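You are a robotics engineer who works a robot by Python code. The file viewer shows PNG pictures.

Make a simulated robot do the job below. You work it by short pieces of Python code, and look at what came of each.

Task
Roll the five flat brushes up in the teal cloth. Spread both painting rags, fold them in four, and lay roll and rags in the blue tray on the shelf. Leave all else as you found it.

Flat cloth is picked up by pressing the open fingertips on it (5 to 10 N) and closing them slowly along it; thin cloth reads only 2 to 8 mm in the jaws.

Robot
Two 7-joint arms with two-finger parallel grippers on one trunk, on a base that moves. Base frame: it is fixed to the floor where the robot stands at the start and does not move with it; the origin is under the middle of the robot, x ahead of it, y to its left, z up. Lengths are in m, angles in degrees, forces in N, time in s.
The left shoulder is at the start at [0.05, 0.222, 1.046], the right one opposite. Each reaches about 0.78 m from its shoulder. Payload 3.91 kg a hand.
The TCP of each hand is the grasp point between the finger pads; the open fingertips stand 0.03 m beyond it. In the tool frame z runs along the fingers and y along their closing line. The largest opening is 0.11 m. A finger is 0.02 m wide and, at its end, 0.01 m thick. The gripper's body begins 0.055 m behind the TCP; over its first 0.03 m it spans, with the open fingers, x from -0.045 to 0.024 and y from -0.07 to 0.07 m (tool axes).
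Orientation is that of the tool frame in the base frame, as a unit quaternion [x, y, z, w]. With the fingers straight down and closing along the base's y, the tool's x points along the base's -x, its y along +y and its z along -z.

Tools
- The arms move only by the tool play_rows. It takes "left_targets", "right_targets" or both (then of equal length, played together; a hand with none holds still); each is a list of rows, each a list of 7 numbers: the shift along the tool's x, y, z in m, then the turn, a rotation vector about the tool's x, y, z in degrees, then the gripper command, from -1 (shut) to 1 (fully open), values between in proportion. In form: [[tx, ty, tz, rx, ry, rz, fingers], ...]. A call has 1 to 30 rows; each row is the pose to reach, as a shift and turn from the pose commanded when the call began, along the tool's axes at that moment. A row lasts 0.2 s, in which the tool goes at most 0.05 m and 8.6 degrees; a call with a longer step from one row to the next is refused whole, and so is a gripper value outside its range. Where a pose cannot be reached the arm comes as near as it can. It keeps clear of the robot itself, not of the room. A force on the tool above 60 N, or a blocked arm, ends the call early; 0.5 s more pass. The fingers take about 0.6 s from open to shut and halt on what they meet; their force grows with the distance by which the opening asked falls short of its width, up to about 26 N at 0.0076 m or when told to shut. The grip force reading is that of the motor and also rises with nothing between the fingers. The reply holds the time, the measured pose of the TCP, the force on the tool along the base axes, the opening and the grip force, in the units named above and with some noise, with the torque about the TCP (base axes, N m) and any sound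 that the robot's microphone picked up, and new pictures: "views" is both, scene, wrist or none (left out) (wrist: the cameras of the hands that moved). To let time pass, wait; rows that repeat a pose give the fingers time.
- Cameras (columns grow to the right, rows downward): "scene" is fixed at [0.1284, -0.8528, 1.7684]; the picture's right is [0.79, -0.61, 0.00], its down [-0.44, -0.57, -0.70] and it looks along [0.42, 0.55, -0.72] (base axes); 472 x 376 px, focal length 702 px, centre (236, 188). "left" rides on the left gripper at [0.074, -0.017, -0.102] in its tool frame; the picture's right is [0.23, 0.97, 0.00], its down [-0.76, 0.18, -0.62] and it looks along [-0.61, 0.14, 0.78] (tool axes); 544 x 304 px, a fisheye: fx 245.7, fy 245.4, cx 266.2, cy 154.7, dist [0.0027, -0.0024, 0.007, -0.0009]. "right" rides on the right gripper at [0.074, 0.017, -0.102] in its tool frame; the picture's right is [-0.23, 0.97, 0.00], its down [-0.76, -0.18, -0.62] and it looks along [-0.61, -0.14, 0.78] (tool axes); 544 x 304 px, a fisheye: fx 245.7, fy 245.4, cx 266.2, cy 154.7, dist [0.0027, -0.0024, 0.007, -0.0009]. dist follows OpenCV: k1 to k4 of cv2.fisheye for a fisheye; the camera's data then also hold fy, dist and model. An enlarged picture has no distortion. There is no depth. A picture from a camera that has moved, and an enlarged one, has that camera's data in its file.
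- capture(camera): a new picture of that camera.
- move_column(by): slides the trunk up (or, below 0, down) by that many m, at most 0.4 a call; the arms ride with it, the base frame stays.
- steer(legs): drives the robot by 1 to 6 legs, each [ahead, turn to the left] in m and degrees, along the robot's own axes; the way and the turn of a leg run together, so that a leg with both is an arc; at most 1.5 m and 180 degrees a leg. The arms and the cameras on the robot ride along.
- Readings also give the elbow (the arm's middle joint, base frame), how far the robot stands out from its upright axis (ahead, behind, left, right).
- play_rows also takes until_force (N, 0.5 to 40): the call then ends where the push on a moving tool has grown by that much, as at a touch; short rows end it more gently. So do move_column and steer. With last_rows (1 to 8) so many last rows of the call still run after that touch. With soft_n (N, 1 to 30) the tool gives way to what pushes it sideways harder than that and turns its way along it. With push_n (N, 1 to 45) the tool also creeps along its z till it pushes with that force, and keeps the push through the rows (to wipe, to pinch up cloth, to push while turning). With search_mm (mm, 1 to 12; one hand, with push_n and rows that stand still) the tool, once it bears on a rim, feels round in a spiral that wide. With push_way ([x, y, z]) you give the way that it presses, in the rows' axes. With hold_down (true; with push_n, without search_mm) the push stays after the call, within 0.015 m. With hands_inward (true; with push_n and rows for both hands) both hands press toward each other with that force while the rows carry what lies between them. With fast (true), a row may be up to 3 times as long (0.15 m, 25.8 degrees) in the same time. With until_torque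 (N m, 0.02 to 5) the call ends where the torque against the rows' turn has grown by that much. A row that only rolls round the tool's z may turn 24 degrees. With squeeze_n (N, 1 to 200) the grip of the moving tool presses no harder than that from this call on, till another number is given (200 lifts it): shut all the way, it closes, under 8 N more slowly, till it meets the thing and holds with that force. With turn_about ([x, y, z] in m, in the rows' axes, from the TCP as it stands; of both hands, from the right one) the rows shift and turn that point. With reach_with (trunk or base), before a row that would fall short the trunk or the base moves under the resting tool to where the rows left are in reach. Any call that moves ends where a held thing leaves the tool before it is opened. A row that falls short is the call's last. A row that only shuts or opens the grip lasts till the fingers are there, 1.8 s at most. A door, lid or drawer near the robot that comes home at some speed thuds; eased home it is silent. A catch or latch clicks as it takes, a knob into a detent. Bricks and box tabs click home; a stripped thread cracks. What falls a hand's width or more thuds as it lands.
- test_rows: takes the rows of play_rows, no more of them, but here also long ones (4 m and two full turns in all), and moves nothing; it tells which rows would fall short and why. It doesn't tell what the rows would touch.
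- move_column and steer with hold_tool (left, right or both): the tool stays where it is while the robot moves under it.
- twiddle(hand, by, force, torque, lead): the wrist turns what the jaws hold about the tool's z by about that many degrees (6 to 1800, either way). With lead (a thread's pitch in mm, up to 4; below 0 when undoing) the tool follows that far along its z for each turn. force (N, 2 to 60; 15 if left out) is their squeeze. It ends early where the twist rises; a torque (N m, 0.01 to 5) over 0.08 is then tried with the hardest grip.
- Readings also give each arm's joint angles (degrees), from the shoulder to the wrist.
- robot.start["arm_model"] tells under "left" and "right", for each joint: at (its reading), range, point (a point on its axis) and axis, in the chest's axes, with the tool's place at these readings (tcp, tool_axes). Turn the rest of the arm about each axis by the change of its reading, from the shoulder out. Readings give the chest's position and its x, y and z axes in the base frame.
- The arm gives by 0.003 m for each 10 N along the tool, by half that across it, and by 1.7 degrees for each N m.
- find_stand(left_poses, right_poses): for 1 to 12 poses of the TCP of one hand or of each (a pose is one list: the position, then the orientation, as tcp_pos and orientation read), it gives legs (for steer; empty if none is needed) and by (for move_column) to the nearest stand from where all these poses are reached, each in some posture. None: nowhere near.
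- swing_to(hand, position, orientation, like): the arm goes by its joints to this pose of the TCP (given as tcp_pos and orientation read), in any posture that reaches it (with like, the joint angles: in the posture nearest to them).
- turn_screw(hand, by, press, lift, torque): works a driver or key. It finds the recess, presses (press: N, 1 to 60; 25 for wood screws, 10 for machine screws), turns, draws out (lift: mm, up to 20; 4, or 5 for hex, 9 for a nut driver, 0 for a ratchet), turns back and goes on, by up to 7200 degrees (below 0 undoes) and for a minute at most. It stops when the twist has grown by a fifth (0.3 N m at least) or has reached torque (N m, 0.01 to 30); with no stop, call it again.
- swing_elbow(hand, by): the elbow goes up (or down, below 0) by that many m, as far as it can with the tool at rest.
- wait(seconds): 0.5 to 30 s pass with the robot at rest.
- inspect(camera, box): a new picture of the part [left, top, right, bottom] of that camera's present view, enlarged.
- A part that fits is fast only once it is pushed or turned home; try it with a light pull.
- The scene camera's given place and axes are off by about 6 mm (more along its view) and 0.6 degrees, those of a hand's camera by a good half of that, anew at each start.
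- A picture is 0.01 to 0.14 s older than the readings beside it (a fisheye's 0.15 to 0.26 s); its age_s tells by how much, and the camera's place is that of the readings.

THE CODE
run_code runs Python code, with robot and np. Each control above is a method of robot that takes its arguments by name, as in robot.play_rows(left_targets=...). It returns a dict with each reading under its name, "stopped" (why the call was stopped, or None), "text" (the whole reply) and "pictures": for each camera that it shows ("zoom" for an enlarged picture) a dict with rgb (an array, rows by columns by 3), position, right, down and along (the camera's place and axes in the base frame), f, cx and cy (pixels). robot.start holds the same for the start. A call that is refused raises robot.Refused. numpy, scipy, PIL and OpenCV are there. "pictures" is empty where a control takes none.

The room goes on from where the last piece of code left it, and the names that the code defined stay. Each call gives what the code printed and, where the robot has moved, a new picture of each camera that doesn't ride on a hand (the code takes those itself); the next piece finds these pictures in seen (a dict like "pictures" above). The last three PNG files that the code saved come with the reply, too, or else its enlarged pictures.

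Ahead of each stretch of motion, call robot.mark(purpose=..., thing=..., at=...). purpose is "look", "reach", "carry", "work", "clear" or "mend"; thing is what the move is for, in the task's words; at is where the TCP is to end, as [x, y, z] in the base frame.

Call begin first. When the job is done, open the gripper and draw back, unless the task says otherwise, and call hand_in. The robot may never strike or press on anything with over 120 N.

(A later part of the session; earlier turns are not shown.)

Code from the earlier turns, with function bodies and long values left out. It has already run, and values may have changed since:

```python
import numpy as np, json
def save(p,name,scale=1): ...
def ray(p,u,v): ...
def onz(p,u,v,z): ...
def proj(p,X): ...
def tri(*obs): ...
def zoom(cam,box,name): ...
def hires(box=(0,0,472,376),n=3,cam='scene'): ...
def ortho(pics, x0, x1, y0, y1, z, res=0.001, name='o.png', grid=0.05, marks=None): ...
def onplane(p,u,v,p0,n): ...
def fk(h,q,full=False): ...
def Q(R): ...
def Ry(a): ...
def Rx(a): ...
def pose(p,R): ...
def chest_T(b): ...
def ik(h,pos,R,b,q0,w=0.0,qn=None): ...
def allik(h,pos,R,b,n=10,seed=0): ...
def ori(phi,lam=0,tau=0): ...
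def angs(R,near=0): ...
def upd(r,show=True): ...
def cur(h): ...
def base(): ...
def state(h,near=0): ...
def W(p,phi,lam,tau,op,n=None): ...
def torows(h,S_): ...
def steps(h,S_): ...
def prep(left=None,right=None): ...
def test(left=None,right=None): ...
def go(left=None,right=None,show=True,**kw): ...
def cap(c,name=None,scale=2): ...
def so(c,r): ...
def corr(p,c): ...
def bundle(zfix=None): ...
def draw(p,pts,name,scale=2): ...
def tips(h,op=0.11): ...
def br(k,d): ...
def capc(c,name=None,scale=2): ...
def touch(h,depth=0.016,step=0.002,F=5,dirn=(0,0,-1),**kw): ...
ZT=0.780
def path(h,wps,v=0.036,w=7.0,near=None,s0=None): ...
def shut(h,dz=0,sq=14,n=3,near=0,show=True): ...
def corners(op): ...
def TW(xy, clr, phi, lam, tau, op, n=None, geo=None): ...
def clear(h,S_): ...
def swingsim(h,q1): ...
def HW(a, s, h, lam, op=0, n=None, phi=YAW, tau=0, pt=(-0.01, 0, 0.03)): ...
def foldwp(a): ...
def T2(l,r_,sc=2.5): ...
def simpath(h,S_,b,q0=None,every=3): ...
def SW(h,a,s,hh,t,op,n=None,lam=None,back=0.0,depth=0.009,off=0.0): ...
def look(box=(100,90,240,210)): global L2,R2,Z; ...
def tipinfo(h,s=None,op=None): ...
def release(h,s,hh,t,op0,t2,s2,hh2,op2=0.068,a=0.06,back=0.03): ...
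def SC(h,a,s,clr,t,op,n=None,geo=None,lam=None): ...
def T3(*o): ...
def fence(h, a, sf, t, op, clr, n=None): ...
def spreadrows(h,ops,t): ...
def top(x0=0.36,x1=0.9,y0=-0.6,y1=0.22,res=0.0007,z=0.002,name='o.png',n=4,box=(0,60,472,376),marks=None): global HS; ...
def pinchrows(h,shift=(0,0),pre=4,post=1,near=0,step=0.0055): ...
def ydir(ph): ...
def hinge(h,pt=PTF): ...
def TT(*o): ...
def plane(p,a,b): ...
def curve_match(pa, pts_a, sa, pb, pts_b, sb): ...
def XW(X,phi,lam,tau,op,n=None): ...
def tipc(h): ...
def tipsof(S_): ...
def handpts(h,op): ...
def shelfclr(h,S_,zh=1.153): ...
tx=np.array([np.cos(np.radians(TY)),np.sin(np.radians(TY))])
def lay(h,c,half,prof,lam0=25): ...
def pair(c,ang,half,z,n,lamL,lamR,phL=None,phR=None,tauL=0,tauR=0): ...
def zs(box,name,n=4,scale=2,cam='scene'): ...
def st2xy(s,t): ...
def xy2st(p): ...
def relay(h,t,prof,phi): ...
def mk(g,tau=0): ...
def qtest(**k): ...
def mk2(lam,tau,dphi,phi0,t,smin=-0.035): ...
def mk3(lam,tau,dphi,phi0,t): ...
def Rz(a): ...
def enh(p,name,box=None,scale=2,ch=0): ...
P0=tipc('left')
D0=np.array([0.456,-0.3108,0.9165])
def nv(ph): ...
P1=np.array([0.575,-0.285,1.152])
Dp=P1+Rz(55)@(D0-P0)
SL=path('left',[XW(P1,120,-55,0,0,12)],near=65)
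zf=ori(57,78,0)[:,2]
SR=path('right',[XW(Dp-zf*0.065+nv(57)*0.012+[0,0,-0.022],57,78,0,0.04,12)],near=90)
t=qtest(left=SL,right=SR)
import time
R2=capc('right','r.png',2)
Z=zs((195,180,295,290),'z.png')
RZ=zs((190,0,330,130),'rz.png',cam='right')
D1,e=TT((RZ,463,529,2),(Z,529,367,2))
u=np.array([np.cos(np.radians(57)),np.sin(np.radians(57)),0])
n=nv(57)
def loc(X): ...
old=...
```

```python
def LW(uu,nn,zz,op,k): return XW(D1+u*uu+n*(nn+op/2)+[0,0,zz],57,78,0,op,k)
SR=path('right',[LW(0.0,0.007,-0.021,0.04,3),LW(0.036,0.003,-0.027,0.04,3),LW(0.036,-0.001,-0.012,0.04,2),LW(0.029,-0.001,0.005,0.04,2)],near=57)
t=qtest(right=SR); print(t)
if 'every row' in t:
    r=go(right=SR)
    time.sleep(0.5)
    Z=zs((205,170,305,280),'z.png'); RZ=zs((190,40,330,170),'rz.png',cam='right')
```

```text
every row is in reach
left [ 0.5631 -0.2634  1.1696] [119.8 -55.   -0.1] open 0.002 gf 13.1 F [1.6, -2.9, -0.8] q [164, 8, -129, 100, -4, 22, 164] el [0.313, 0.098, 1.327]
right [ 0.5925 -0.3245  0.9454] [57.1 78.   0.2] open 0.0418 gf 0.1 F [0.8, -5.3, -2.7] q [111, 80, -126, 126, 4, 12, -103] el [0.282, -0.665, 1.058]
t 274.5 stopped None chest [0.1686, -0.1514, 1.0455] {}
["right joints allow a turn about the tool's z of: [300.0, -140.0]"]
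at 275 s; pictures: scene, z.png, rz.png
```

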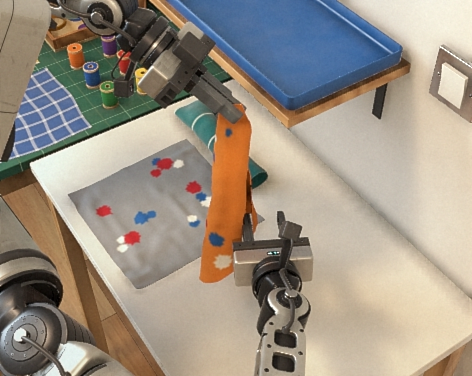

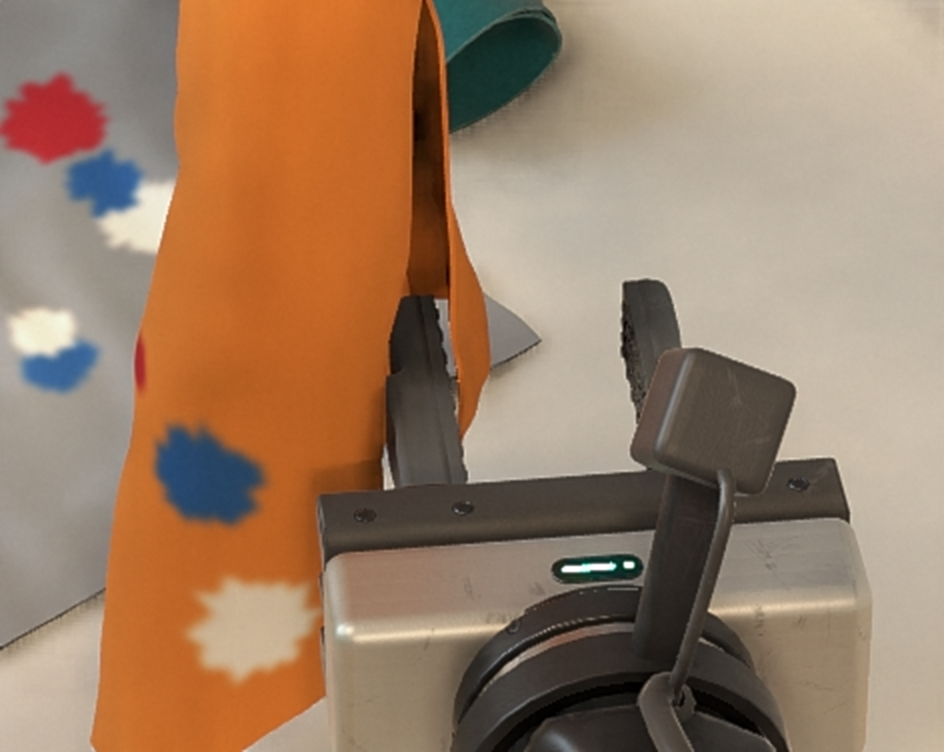

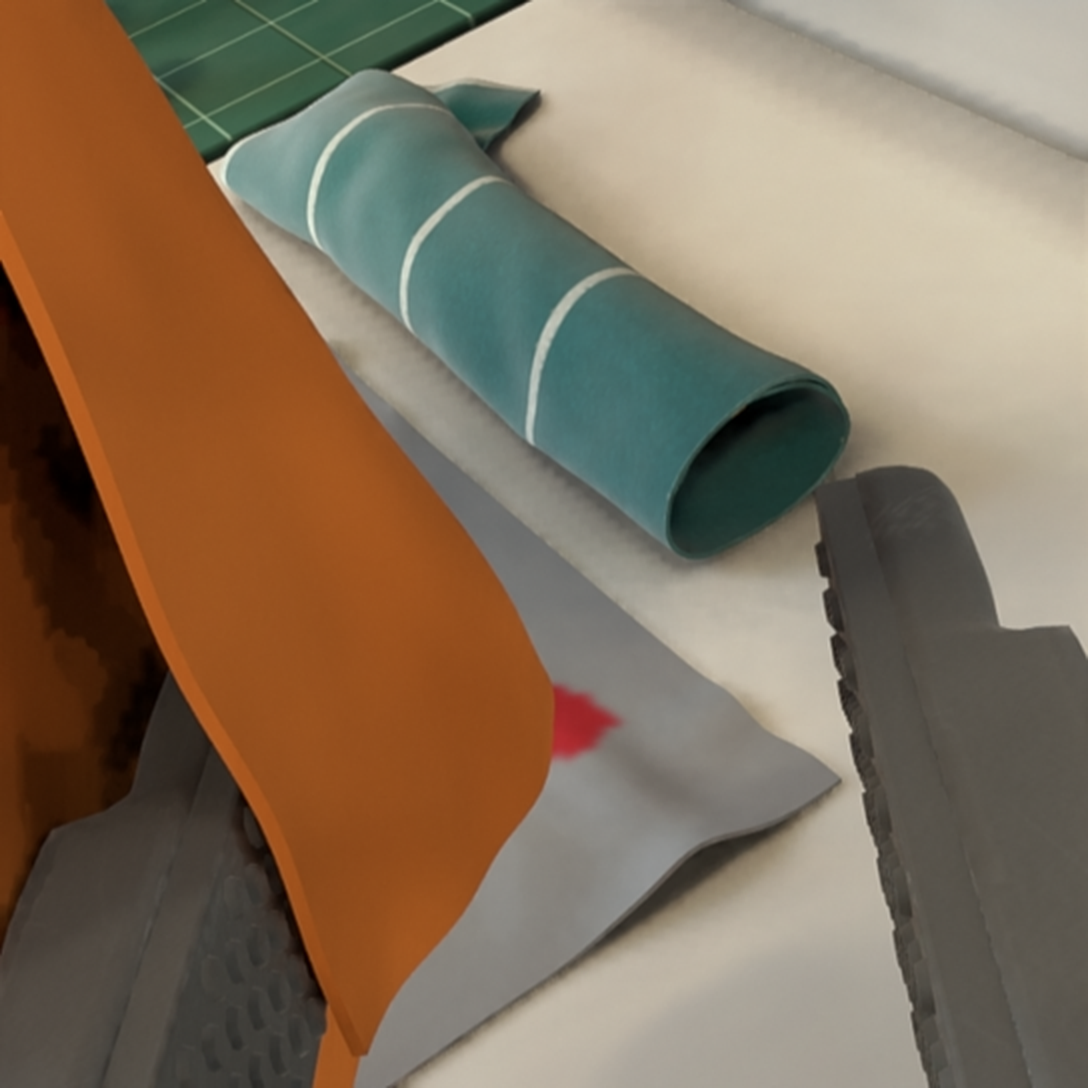

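```python
SR=path('right',[XW(D1+u*0.027+n*0.012+[0,0,0.004],57,78,0,0.018,1),XW(D1+u*0.027+n*0.010+[0,0,0.004],57,78,0,0.0,1),XW(D1+u*0.027+n*0.010+[0,0,0.004],57,78,0,0.0,2)],near=57)
r=go(right=SR,squeeze_n=14)
RZ=zs((190,40,330,170),'rz.png',cam='right',scale=1)
def tipd(SL,SR): return [round(float(np.linalg.norm(a[:3]+ori(*a[3:6])[:,2]*0.03-b[:3]-ori(*b[3:6])[:,2]*0.03)),3) for a,b in zip(SL,SR)]
wl=[XW((0.555,-0.275,1.135),60,-42,0,0,9),XW((0.52,-0.265,1.11),-10,-8,0,0,10),XW((0.49,-0.258,1.07),-85,5,0,0,10)]
wr=[XW((0.575,-0.375,0.955),72,60,0,0,9),XW((0.525,-0.445,1.01),84,35,0,0,10),XW((0.475,-0.468,1.07),88,15,0,0,10)]
SL=path('left',wl,near=120); SR=path('right',wr,near=57)
print(tipd(SL,SR)); print(test(left=SL,right=SR)); print(shelfclr('left',SL),shelfclr('right',SR))
```

```text
left [ 0.5632 -0.2635  1.1696] [119.8 -55.   -0.1] open 0.002 gf 12.8 F [1.7, -2.8, -0.8] q [164, 8, -129, 100, -4, 22, 164] el [0.313, 0.097, 1.328]
right [ 0.584  -0.3218  0.944 ] [56.7 78.   0. ] open 0.0117 gf 0.1 F [0.4, -4.3, -3.2] q [111, 82, -126, 129, 3, 10, -103] el [0.276, -0.666, 1.056]
t 276.2 stopped None chest [0.1687, -0.1515, 1.0455] {}
["right joints allow a turn about the tool's z of: [300.0, -140.0]"]
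[0.215, 0.214, 0.212, 0.211, 0.21, 0.209, 0.208, 0.207, 0.207, 0.207, 0.207, 0.207, 0.207, 0.207, 0.207, 0.207, 0.207, 0.207, 0.206, 0.205, 0.204, 0.204, 0.203, 0.203, 0.204, 0.205, 0.206, 0.208, 0.211]
rows {'left': (29, (np.float64(0.006), np.float64(8.1))), 'right': (29, (np.float64(0.011), np.float64(3.0)))}
left hand would fall short: row 26, 27, 28, 29 (row 26: joint 1, 7 at its end (1 is at the shoulder); short by 0.004 m and 177.0 degrees; another posture of the arm reaches the last pose; with reach_with the robot looks for a place from which the rows are in reach)
left hand would fall short: row 26, 27, 28, 29 (row 26: joint 1, 7 at its end (1 is at the shoulder); short by 0.004 m and 177.0 degrees; another posture of the arm reaches the last pose; with reach_with the robot looks for a place from which the rows are in reach)
left hand-shelf 0.009
right hand-shelf 0.126
0.009006327197875752 0.12552677589204067
at 277 s; pictures: scene, rz.png
```

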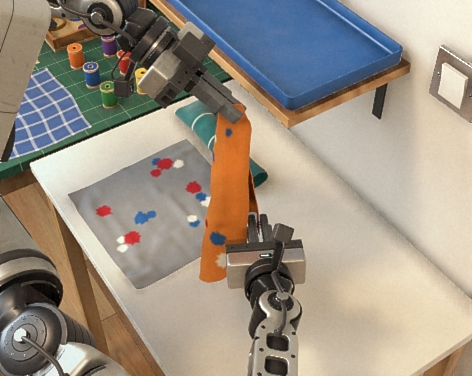

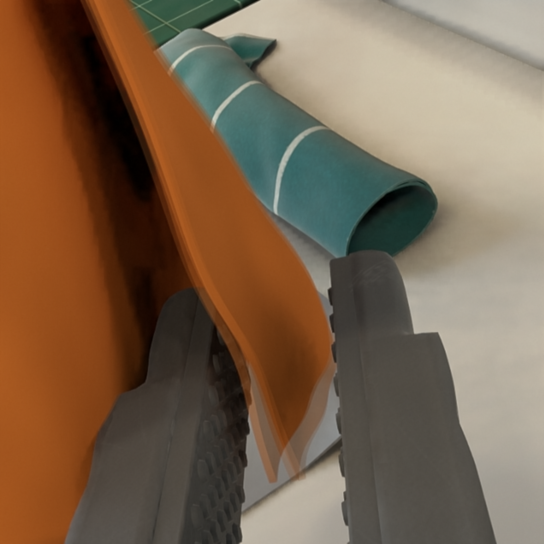

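```python
r=robot.capture(camera='right'); print({k:r[k] for k in r if 'open' in k or 'grip' in k or k=='time_s'})
RZ=zs((190,40,330,170),'rz.png',cam='right',scale=1)
```

```text
{}
at 278 s; pictures: rz.png
```

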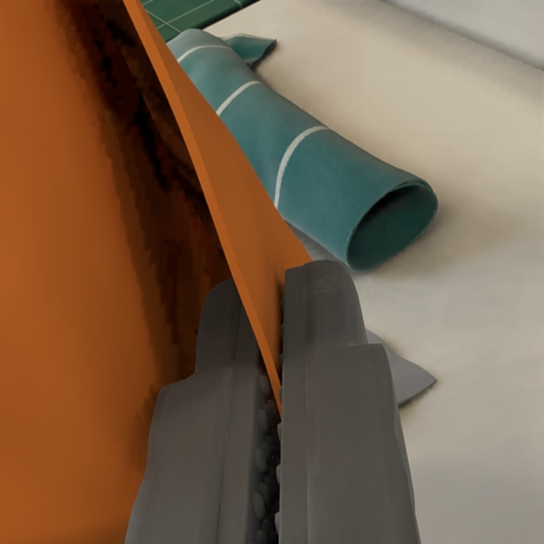

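```python
wl=[XW((0.535,-0.275,1.135),62,-40,0,0,8),XW((0.505,-0.262,1.105),0,-8,0,0,9),XW((0.495,-0.258,1.085),-45,2,0,0,6)]
wr=[XW((0.56,-0.375,0.955),72,60,0,0,8),XW((0.515,-0.445,1.01),82,36,0,0,9),XW((0.485,-0.465,1.06),86,22,0,0,6)]
SL=path('left',wl,near=120); SR=path('right',wr,near=57)
print(tipd(SL,SR)); t=qtest(left=SL,right=SR); print(t)
if 'every row' in t and shelfclr('left',SL)>0.012:
    robot.mark(purpose='work',thing='orange painting rag, opened between both hands',at=[float(v) for v in SR[-1][:3]])
    r=go(left=SL,right=SR)
    time.sleep(1.0)
    R2=capc('right','r.png',2); L2=capc('left','l.png',2)
```

```text
[0.215, 0.214, 0.212, 0.211, 0.209, 0.208, 0.208, 0.207, 0.207, 0.207, 0.207, 0.207, 0.207, 0.207, 0.207, 0.207, 0.206, 0.206, 0.206, 0.206, 0.207, 0.208, 0.209]
every row is in reach
left hand-shelf 0.030
left [ 0.4947 -0.2582  1.115 ] [-44.8   1.9  -0.1] open 0.002 gf 13.3 F [-1.5, -0.5, -1.8] q [136, -5, -93, 72, -45, 95, 34] el [0.424, 0.023, 1.257]
right [ 0.4837 -0.4759  1.0883] [86.  21.8 -0.1] open 0.002 gf 13.5 F [-1.5, -1.9, -2.3] q [146, 78, -108, 107, -49, 107, -46] el [0.266, -0.662, 1.106]
t 282.7 stopped None chest [0.1688, -0.1515, 1.0446] {}
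["left joints allow a turn about the tool's z of: [220.0, -100.0]", "right joints allow a turn about the tool's z of: [220.0, -130.0]"]
at 284 s; pictures: scene, r.png, l.png
```

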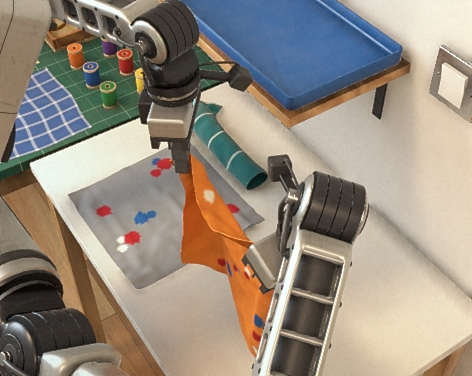

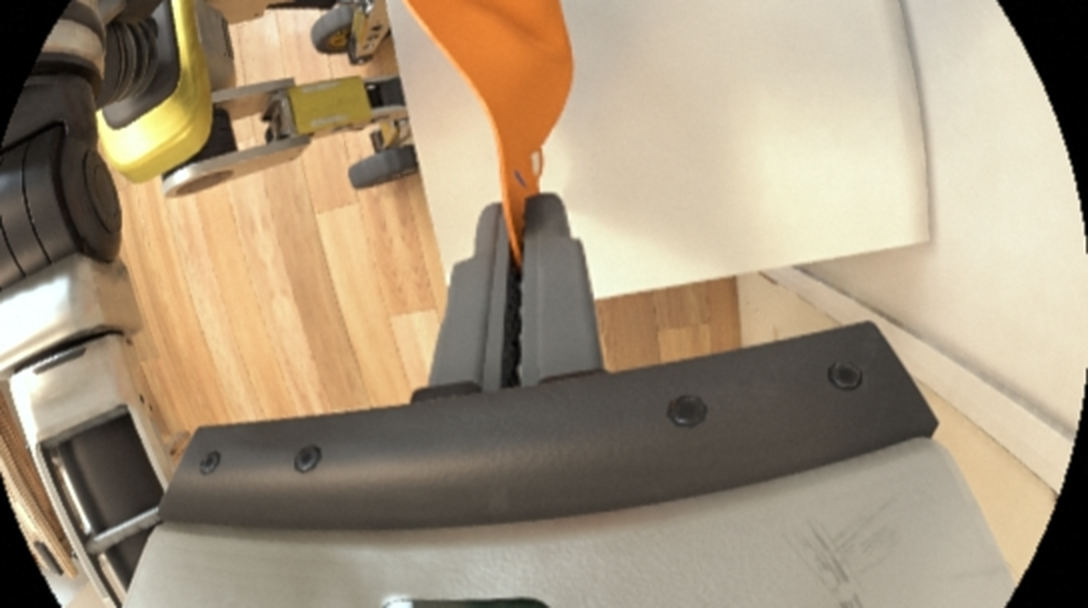

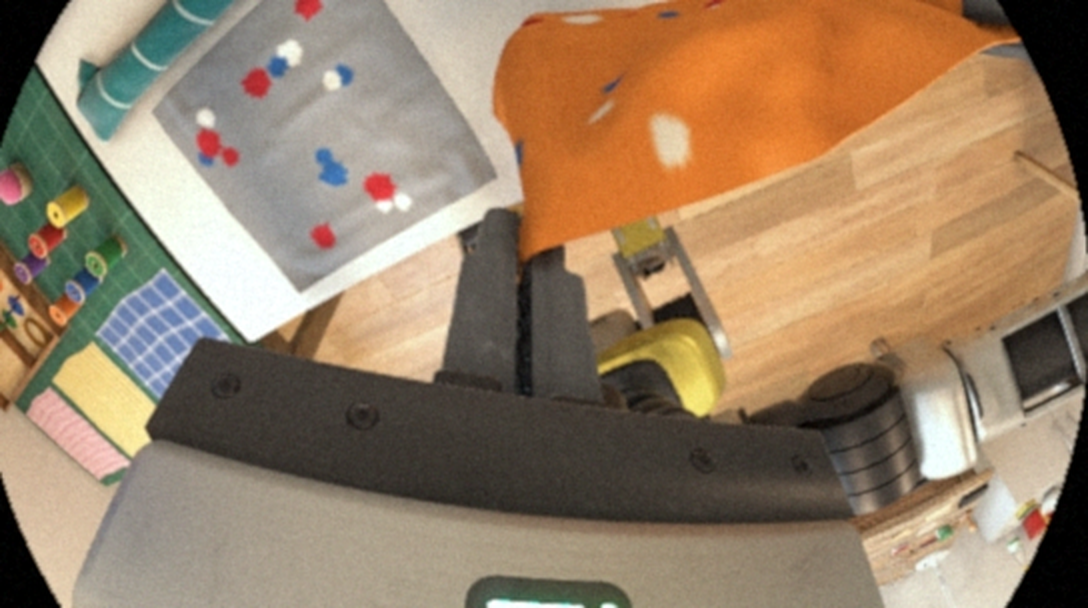

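```python
Z=zs((150,140,330,370),'z.png')
curve_match(L2,[(530,258),(600,232),(700,200),(800,165),(860,125),(930,75),(985,45)],2,Z,[(0,0),(1,1)],2) if False else None
print(tipc('left'),tipc('right'))
print(onz(L2,497/2,178/2,ZT),onz(L2,301/2,292/2,ZT),onz(L2,152/2,106/2,ZT))
print(onz(R2,930/2,240/2,ZT),onz(R2,600/2,298/2,ZT),onz(R2,420/2,170/2,ZT),onz(R2,440/2,255/2,ZT))
```

```text
[ 0.4954 -0.2589  1.085 ] [ 0.4845 -0.4648  1.0604]
[ 0.4227 -0.1867  0.78  ] [0.4359 0.0816 0.78  ] [0.7145 0.0674 0.78  ]
[ 0.8496 -0.5973  0.78  ] [ 0.4938 -0.5702  0.78  ] [ 0.3715 -0.4156  0.78  ] [ 0.3654 -0.4943  0.78  ]
at 284 s; pictures: z.png
```

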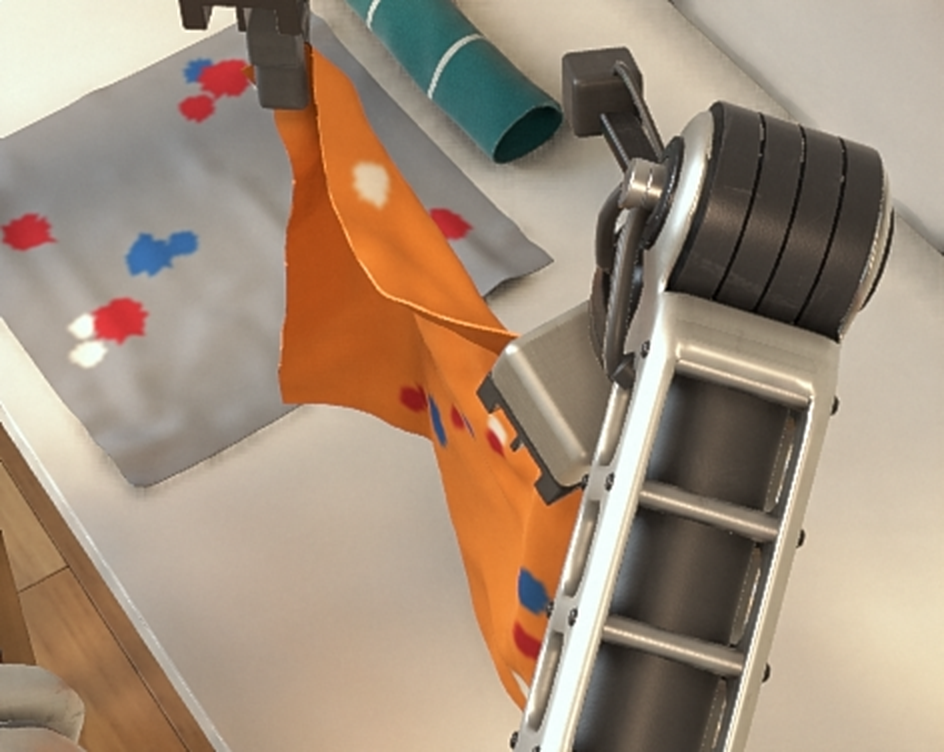

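```python
LZ=zs((255,10,525,150),'lz.png',cam='left')
curve_match(Z,[(313,55),(318,120),(328,185),(350,245),(385,295),(440,320),(515,340)],2,L2,[(528,258),(600,232),(700,200),(760,180),(810,160),(860,125),(930,75),(985,45),(1020,42)],2)
```

```text
(313, 55) (array([ 0.5003, -0.2731,  1.1131]), [0.0001, 0.0001]) [551. 250.]
(318, 120) (array([ 0.4885, -0.2917,  1.0973]), [0.0001, 0.0001]) [626. 224.]
(328, 185) (array([ 0.4771, -0.3137,  1.0842]), [0.0001, 0.0001]) [695. 201.]
(350, 245) (array([ 0.4687, -0.3394,  1.0762]), [0.0001, 0.0001]) [763. 179.]
(385, 295) (array([ 0.4659, -0.3667,  1.0726]), [0.0, 0.0]) [824. 150.]
(440, 320) (array([ 0.473 , -0.393 ,  1.0767]), [0.0, 0.0]) [883. 109.]
(515, 340) (array([ 0.4839, -0.4257,  1.0876]), [0.0001, 0.0001]) [961.  58.]
at 284 s; pictures: lz.png
```

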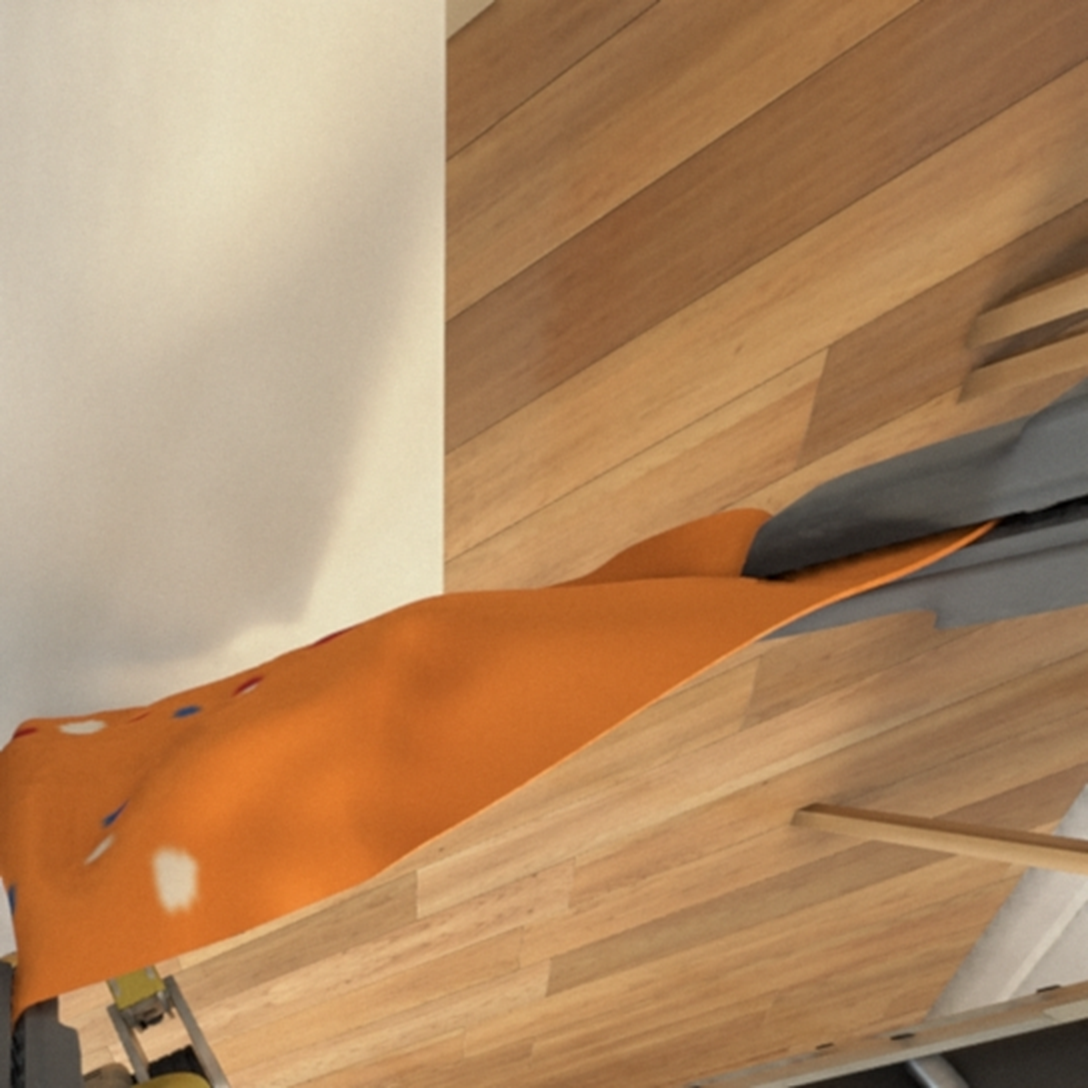

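```python
tL=xy2st((0.385,-0.252))[1]; print(tL,st2xy(0.26,tL),st2xy(0.26,tL-0.237),st2xy(0.02,tL-0.237))
def olay(prof):
    wl=[];wr=[]
    for s,hh,lamL,lamR,tauL,tauR,phL,k in prof:
        d=0.238-0.027*(np.sin(np.radians(lamL))+np.sin(np.radians(lamR)))
        wl.append(XW([*st2xy(s,tL),ZT+hh],phL,lamL,tauL,0,k)); wr.append(XW([*st2xy(s,tL-d),ZT+hh],85.5,lamR,tauR,0,k))
    return path('left',wl,near=state('left',-60)[3]),path('right',wr,near=86)
for tauL,tauR,lamR,lamL in [(-15,15,20,0),(-25,25,20,0),(-15,15,30,10),(-25,20,30,10),(-10,10,30,0),(-20,30,10,0),(-20,20,20,-10)]:
    prof=[(0.02,0.285,lamL,lamR,tauL*.7,tauR*.7,-80,5),(-0.04,0.265,lamL,lamR,tauL,tauR,-92,3),(-0.035,0.16,lamL,lamR,tauL,tauR,-94,3),(0.01,0.075,lamL,lamR*.8,tauL,tauR,-94,3),(0.08,0.03,0,lamR*.5,tauL*.8,tauR*.8,-94.5,3),(0.17,0.012,0,5,tauL*.6,tauR*.7,-94.5,4),(0.26,0.008,0,0,-8,15,-94.5,5)]
    SL,SR=olay(prof)
    print(tauL,tauR,lamR,lamL,len(SL),qtest(left=SL,right=SR)[:520].replace('with reach_with the robot looks for a place from which the rows are in reach',''))
```

```text
-0.19258503751201647 [ 0.6443 -0.2722] [ 0.6259 -0.5085] [ 0.3866 -0.4898]
-15 15 20 0 26 right hand would fall short: row 4, 5, 6, 7, 8, 9, 10, 11, 12, 13 (row 4: joint 1, 6 at its end (1 is at the shoulder); short by 0.019 m and 2.0 degrees; another posture of the arm reaches the last pose; )
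-25 25 20 0 26 right hand would fall short: row 4, 5, 6, 7, 8, 9, 10, 11, 12, 13 (row 4: joint 1, 6 at its end (1 is at the shoulder); short by 0.02 m and 4.0 degrees; another posture of the arm reaches the last pose; )
-15 15 30 10 26 right hand would fall short: row 5, 6, 7, 8, 9 (row 5: joint 1, 6 at its end (1 is at the shoulder); short by 0.02 m and 2.0 degrees; another posture of the arm reaches the last pose; )
-25 20 30 10 26 right hand would fall short: row 4, 5, 6, 7, 8, 9, 10 (row 4: joint 6 at its end (1 is at the shoulder); short by 0.006 m and 1.0 degrees; another posture of the arm reaches the last pose; )
-10 10 30 0 26 every row is in reach
-20 30 10 0 26 right hand would fall short: row 3, 4, 5, 6, 7, 8, 9, 10, 11, 12, 13 (row 3: joint 1, 6 at its end (1 is at the shoulder); short by 0.009 m and 3.0 degrees; another posture of the arm reaches the last pose; )
-20 20 20 -10 26 right hand would fall short: row 3, 4, 5, 6, 7, 8, 9, 10, 11, 12, 13 (row 3: joint 1, 6 at its end (1 is at the shoulder); short by 0.005 m and 1.0 degrees; another posture of the arm reaches the last pose; )
at 284 s; pictures: scene
```

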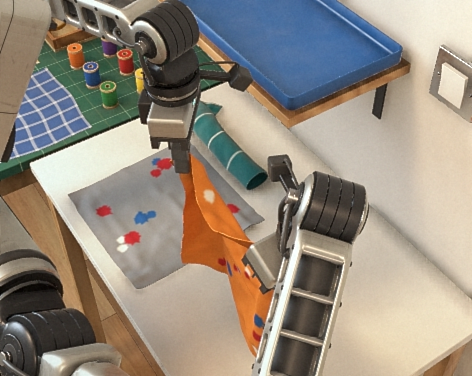

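```python
for tauL in (-20,-15,-10):
    lamL,lamR,tauR=0,30,10
    prof=[(0.02,0.285,lamL,lamR,tauL*.7,tauR*.7,-80,5),(-0.04,0.265,lamL,lamR,tauL,tauR,-92,3),(-0.035,0.16,lamL,lamR,tauL,tauR,-94,3),(0.01,0.075,lamL,lamR*.8,tauL,tauR,-94,3),(0.08,0.03,0,lamR*.4,tauL*.9,14,-94.5,4),(0.17,0.012,0,2,tauL*.7,20,-94.5,4),(0.265,0.010,0,0,-10,22,-94.5,6)]
    SL,SR=olay(prof); t=qtest(left=SL,right=SR); print(tauL,t[:300])
    if 'every row' in t: break
print(tipd(SL,SR))
if 'every row' in t and shelfclr('left',SL)>0.012 and shelfclr('right',SR)>0.012:
    robot.mark(purpose='work',thing='orange painting rag, drawn flat over the table edge',at=[float(v) for v in SR[-1][:3]])
    r=go(left=SL,right=SR)
    R2=capc('right','r.png',2); L2=capc('left','l.png',2)
    top(0.33,0.87,-0.62,0.20,res=0.0007,name='o.png')
```

```text
-20 every row is in reach
[0.212, 0.216, 0.22, 0.223, 0.224, 0.225, 0.225, 0.225, 0.225, 0.225, 0.224, 0.225, 0.226, 0.227, 0.228, 0.23, 0.231, 0.232, 0.234, 0.235, 0.236, 0.237, 0.237, 0.238, 0.238, 0.238, 0.238, 0.238]
left hand-shelf 0.053
right hand-shelf 0.184
left [ 0.6525 -0.2711  0.8205] [-94.6   0.5  -9.5] open 0.002 gf 13.8 F [-1.8, -0.5, -2.8] q [92, -24, -114, 27, -60, 87, -46] el [0.484, -0.068, 1.047]
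right [ 0.6425 -0.5091  0.8172] [85.6  0.2 21.9] open 0.002 gf 13.3 F [-0.8, 0.4, -0.9] q [84, 47, -89, 64, -84, 105, -68] el [0.433, -0.579, 1.022]
t 292.2 stopped None chest [0.1687, -0.1514, 1.0462] {}
["left joints allow a turn about the tool's z of: [120.0, -210.0]", "right joints allow a turn about the tool's z of: [240.0, -100.0]"]
at 292 s; pictures: scene, r.png, l.png, o.png
```

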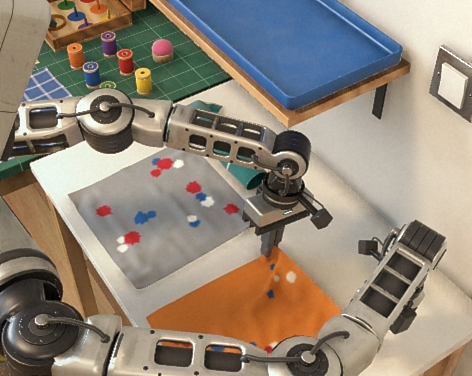

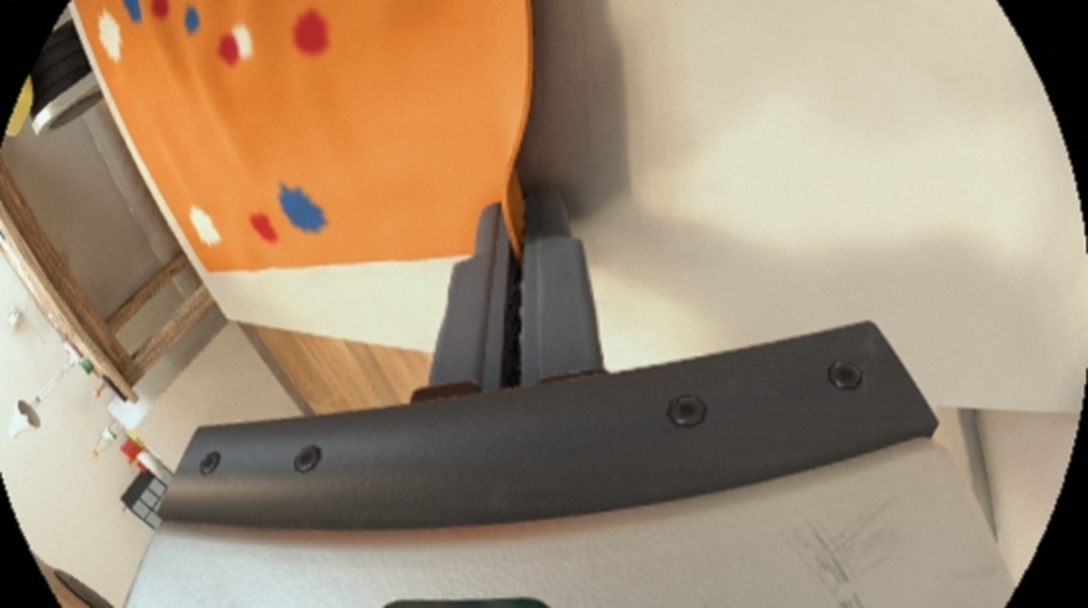

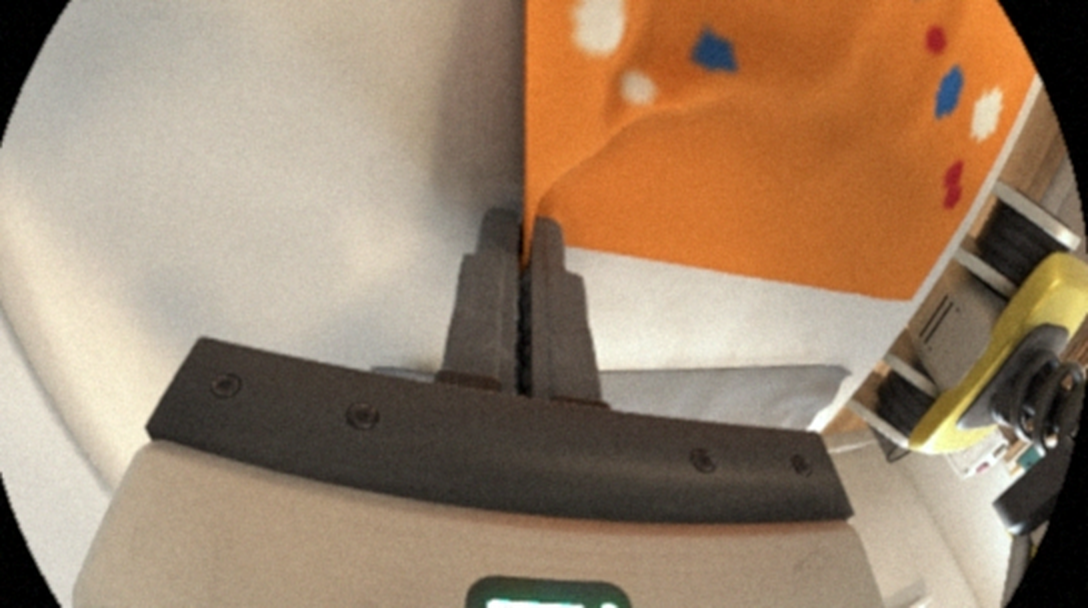

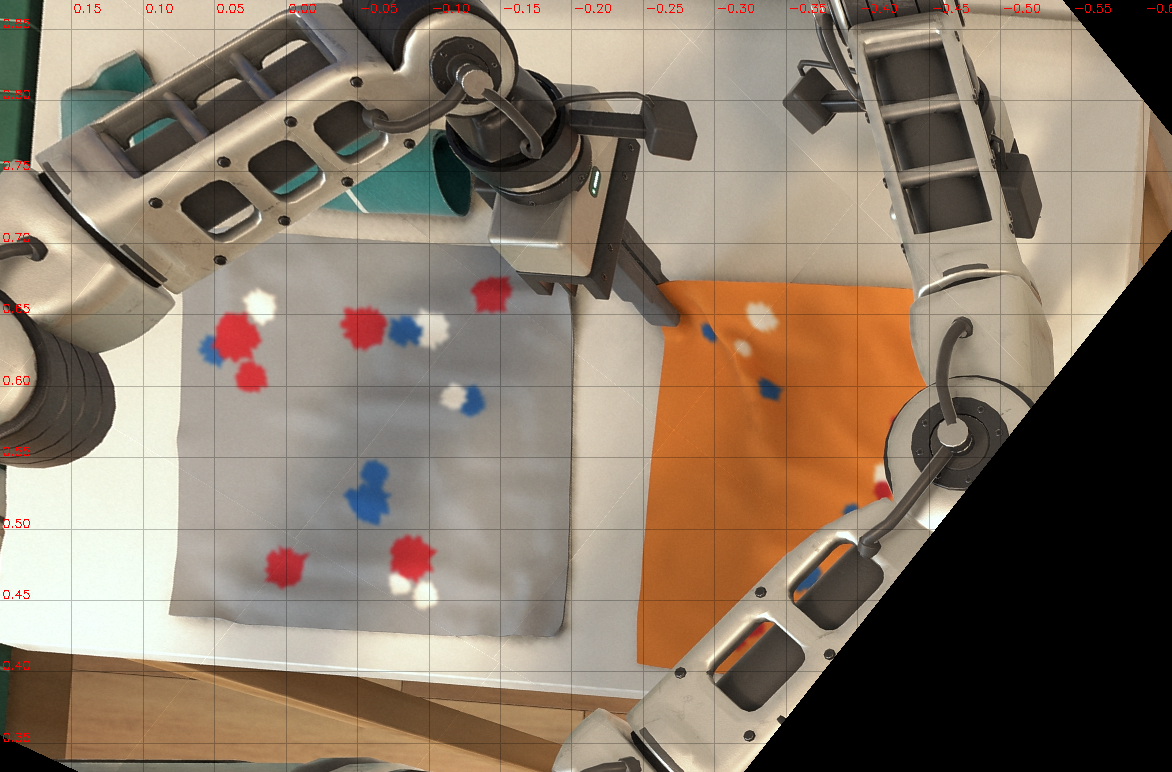

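```python
pl=tipc('left')[:2]; pr=tipc('right')[:2]
seq=[(0.008,0.0065,0.016,0.85),(0.017,0.006,0.032,0.65),(0.029,0.006,0.037,0.4),(0.041,0.006,0.037,0.15),(0.048,0.014,0.037,0.0),(0.035,0.034,0.037,-0.1)]
wl=[TW(pl+tx*a,c,-94.5,0,-10+(1-f)*18,o,1) for a,c,o,f in seq]
wr=[TW(pr+tx*a,c,85.5,0,22*f,o,1) for a,c,o,f in seq]
SL=path('left',wl,near=-90); SR=path('right',wr,near=86)
t=qtest(left=SL,right=SR); print(t)
if 'every row' in t and shelfclr('left',SL)>0.012 and shelfclr('right',SR)>0.012:
    robot.mark(purpose='clear',thing='orange painting rag, far edge stroked flat',at=[float(v) for v in SR[-1][:3]])
    r=go(left=SL,right=SR)
    R2=capc('right','r.png',2); L2=capc('left','l.png',2)
    top(0.33,0.87,-0.62,0.20,res=0.0007,name='o.png')
```

```text
every row is in reach
left hand-shelf 0.025
right hand-shelf 0.156
left [ 0.6797 -0.2752  0.8474] [-94.6  -0.5   9.5] open 0.0371 gf 0.2 F [-0.2, 0.7, -2.0] q [90, -15, -94, 49, -96, 83, -30] el [0.502, -0.026, 1.047]
right [ 0.6651 -0.5108  0.8447] [85.7  0.2 -2. ] open 0.0371 gf 0.1 F [-0.7, -1.9, -1.2] q [85, 58, -86, 84, -93, 88, -60] el [0.39, -0.617, 1.034]
t 293.9 stopped None chest [0.169, -0.1515, 1.0471] {}
["left joints allow a turn about the tool's z of: [140.0, -200.0]", "right joints allow a turn about the tool's z of: [230.0, -110.0]"]
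at 294 s; pictures: scene, r.png, l.png, o.png
```

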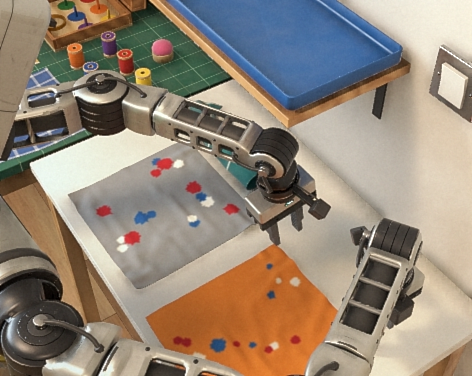

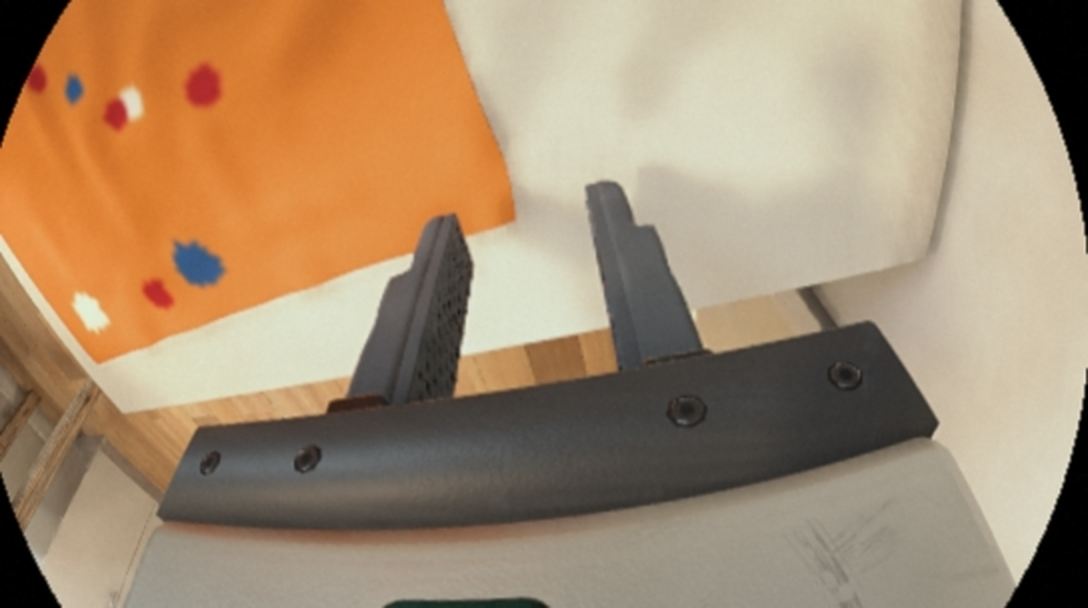

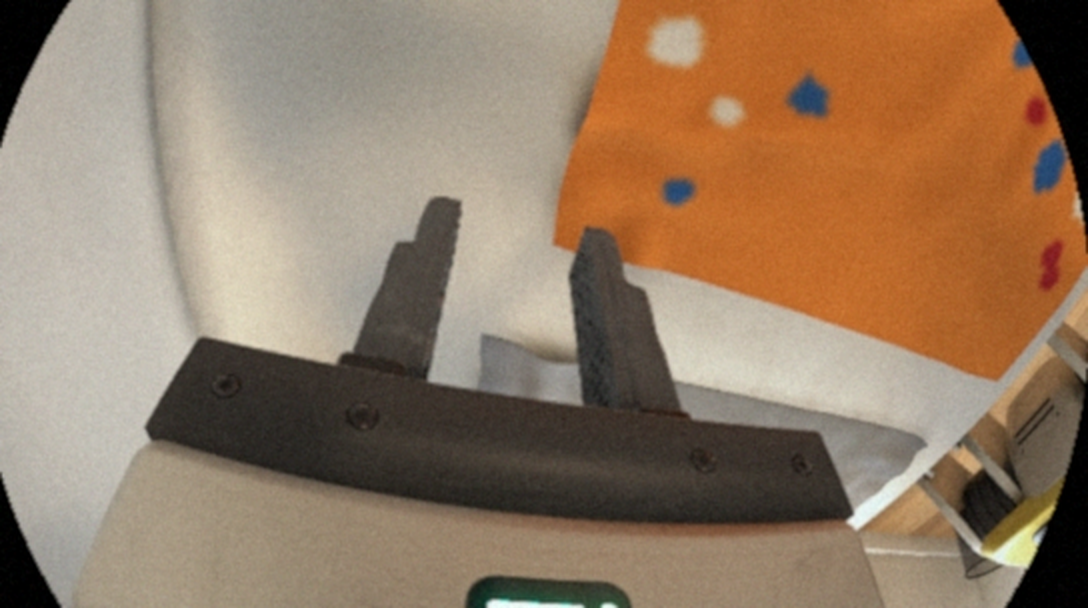

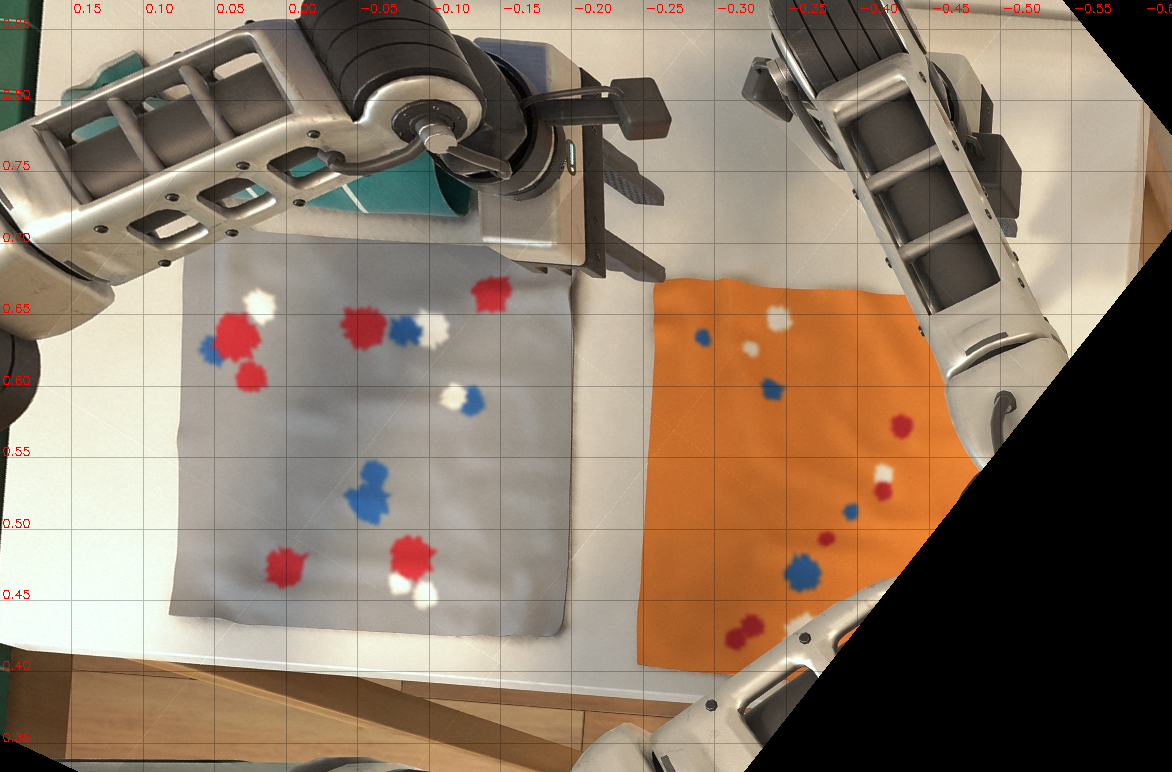

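```python
z0=ZT+0.002
print('FR',onz(R2,516/2,219/2,z0),'NR',onz(R2,99/2,363/2,z0),'FL',onz(L2,554/2,244/2,z0),'NL',onz(L2,998/2,381/2,z0),'tablecorner',onz(R2,123/2,412/2,ZT))
NL=np.array([0.405,-0.246]); FL=np.array([0.674,-0.258]); FR=onz(R2,516/2,219/2,z0)[:2]; NR=onz(R2,99/2,363/2,z0)[:2]
print(np.linalg.norm(FL-FR),np.linalg.norm(NL-NR),np.linalg.norm(NR-FR))
```

```text
FR [ 0.6582 -0.5225  0.782 ] NR [ 0.3863 -0.518   0.782 ] FL [ 0.6734 -0.2563  0.782 ] NL [ 0.4063 -0.2442  0.782 ] tablecorner [ 0.3584 -0.5603  0.78  ]
0.2650003935989872 0.2726866555493222 0.2719497103320225
at 294 s; pictures: none, as the robot has not moved
```

```python
NR=np.array([0.387,-0.516]); eo=(NR-NL)/np.linalg.norm(NR-NL); no=np.array([-eo[1],eo[0]]); print(eo,no)
pL=NL+eo*0.025+no*0.004; pR=NR-eo*0.025+no*0.004
for lamL,lamR in [(0,0),(0,-6),(-6,-6),(-6,-10)]:
    SL=path('left',[TW((0.55,-0.27),0.04,-52,0,3,0.036,7),TW(pL,0.028,-3.8,lamL,0,0.036,7)],near=-90)
    SR=path('right',[TW((0.53,-0.50),0.045,43,0,0,0.036,7),TW(pR,0.028,-3.8,lamR,0,0.036,7)],near=86)
    SL2=np.vstack([SL,[SL[-1]-[0,0,0.028,0,0,0,0]],[SL[-1]-[0,0.018,0.028,0,0,0,0]]]); SR2=np.vstack([SR,[SR[-1]-[0,0,0.028,0,0,0,0]],[SR[-1]-[0,-0.018,0.028,0,0,0,0]]])
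    t=qtest(left=SL2,right=SR2); print(lamL,lamR,t[:400])
    if 'every row' in t: break
if 'every row' in t and shelfclr('left',SL)>0.012:
    robot.mark(purpose='reach',thing='orange painting rag, near corners',at=[float(pR[0]),float(pR[1]),ZT+0.032])
    r=go(left=SL,right=SR)
    R2=capc('right','r.png',2); L2=capc('left','l.png',2)
```

```text
[-0.0665 -0.9978] [ 0.9978 -0.0665]
0 0 right hand would fall short: row 14, 15, 16 (row 14: joint 4 at its end (1 is at the shoulder); short by 0.01 m and 3.0 degrees; the last pose is in reach with the trunk moved by 0.05 m; with reach_with the robot looks for a place from which the rows are in reach)
0 -6 every row is in reach
left hand-shelf 0.025
left [ 0.4065 -0.2718  0.8382] [-3.8 -0.1 -0.1] open 0.0371 gf 0.1 F [-0.5, -0.2, -0.6] q [88, -10, -92, 104, -92, 89, 111] el [0.509, -0.001, 1.034]
right [ 0.3953 -0.4912  0.8381] [-3.9 -5.8 -0.1] open 0.0371 gf 0.0 F [-0.5, -2.4, -0.3] q [83, 99, -88, 142, -89, 90, 46] el [0.189, -0.671, 1.05]
t 297.2 stopped None chest [0.1688, -0.1514, 1.0457] {}
["left joints allow a turn about the tool's z of: [280.0, -60.0]", "right joints allow a turn about the tool's z of: [120.0, -210.0]"]
at 297 s; pictures: scene, r.png, l.png
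```

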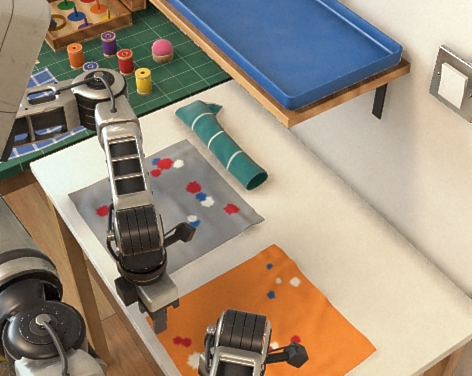

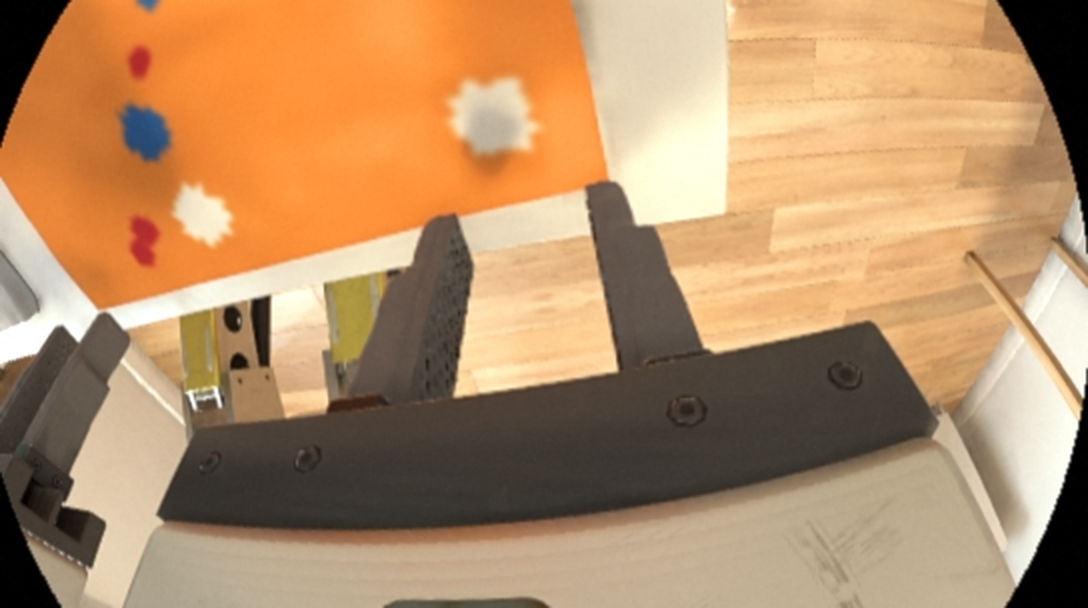

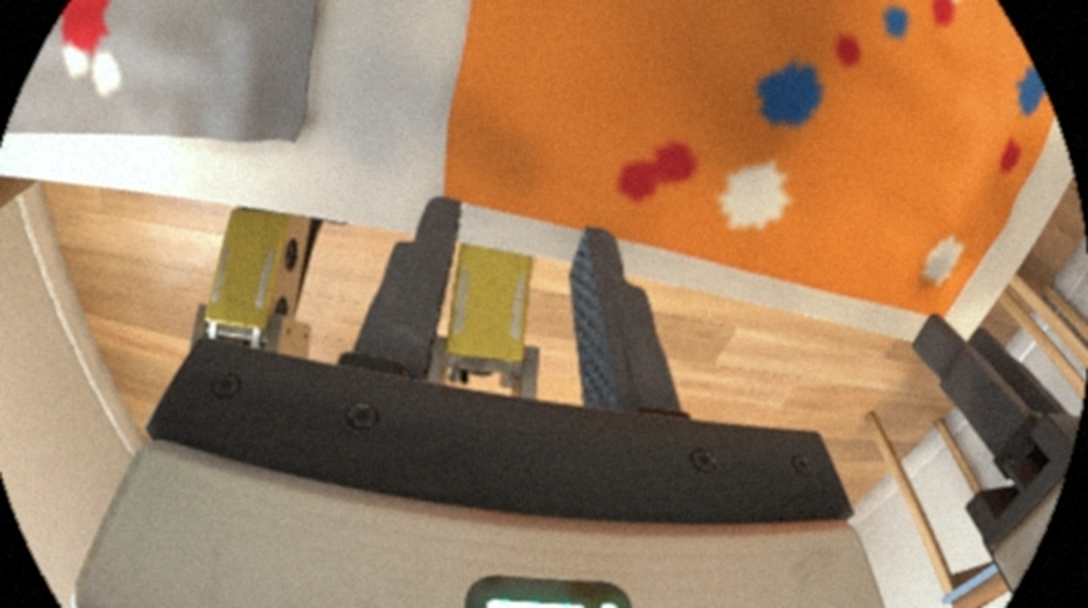

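```python
print('NR',onz(R2,609/2,182/2,z0),onz(R2,520/2,203/2,z0),'NL(r)',onz(R2,97/2,308/2,z0))
print('NL',onz(L2,444/2,199/2,z0),onz(L2,530/2,217/2,z0))
print(tipc('left'),tipc('right'))
LZ=zs((110,20,190,90),'lz.png',cam='left',n=6,scale=1)
top(0.33,0.87,-0.62,0.20,res=0.0007,name='o.png')
```

```text
NR [ 0.3849 -0.5169  0.782 ] [ 0.3857 -0.4853  0.782 ] NL(r) [ 0.411  -0.2484  0.782 ]
NL [ 0.4031 -0.2456  0.782 ] [ 0.4003 -0.2774  0.782 ]
[ 0.4064 -0.2719  0.8082] [ 0.3922 -0.491   0.8083]
at 297 s; pictures: lz.png, o.png
```

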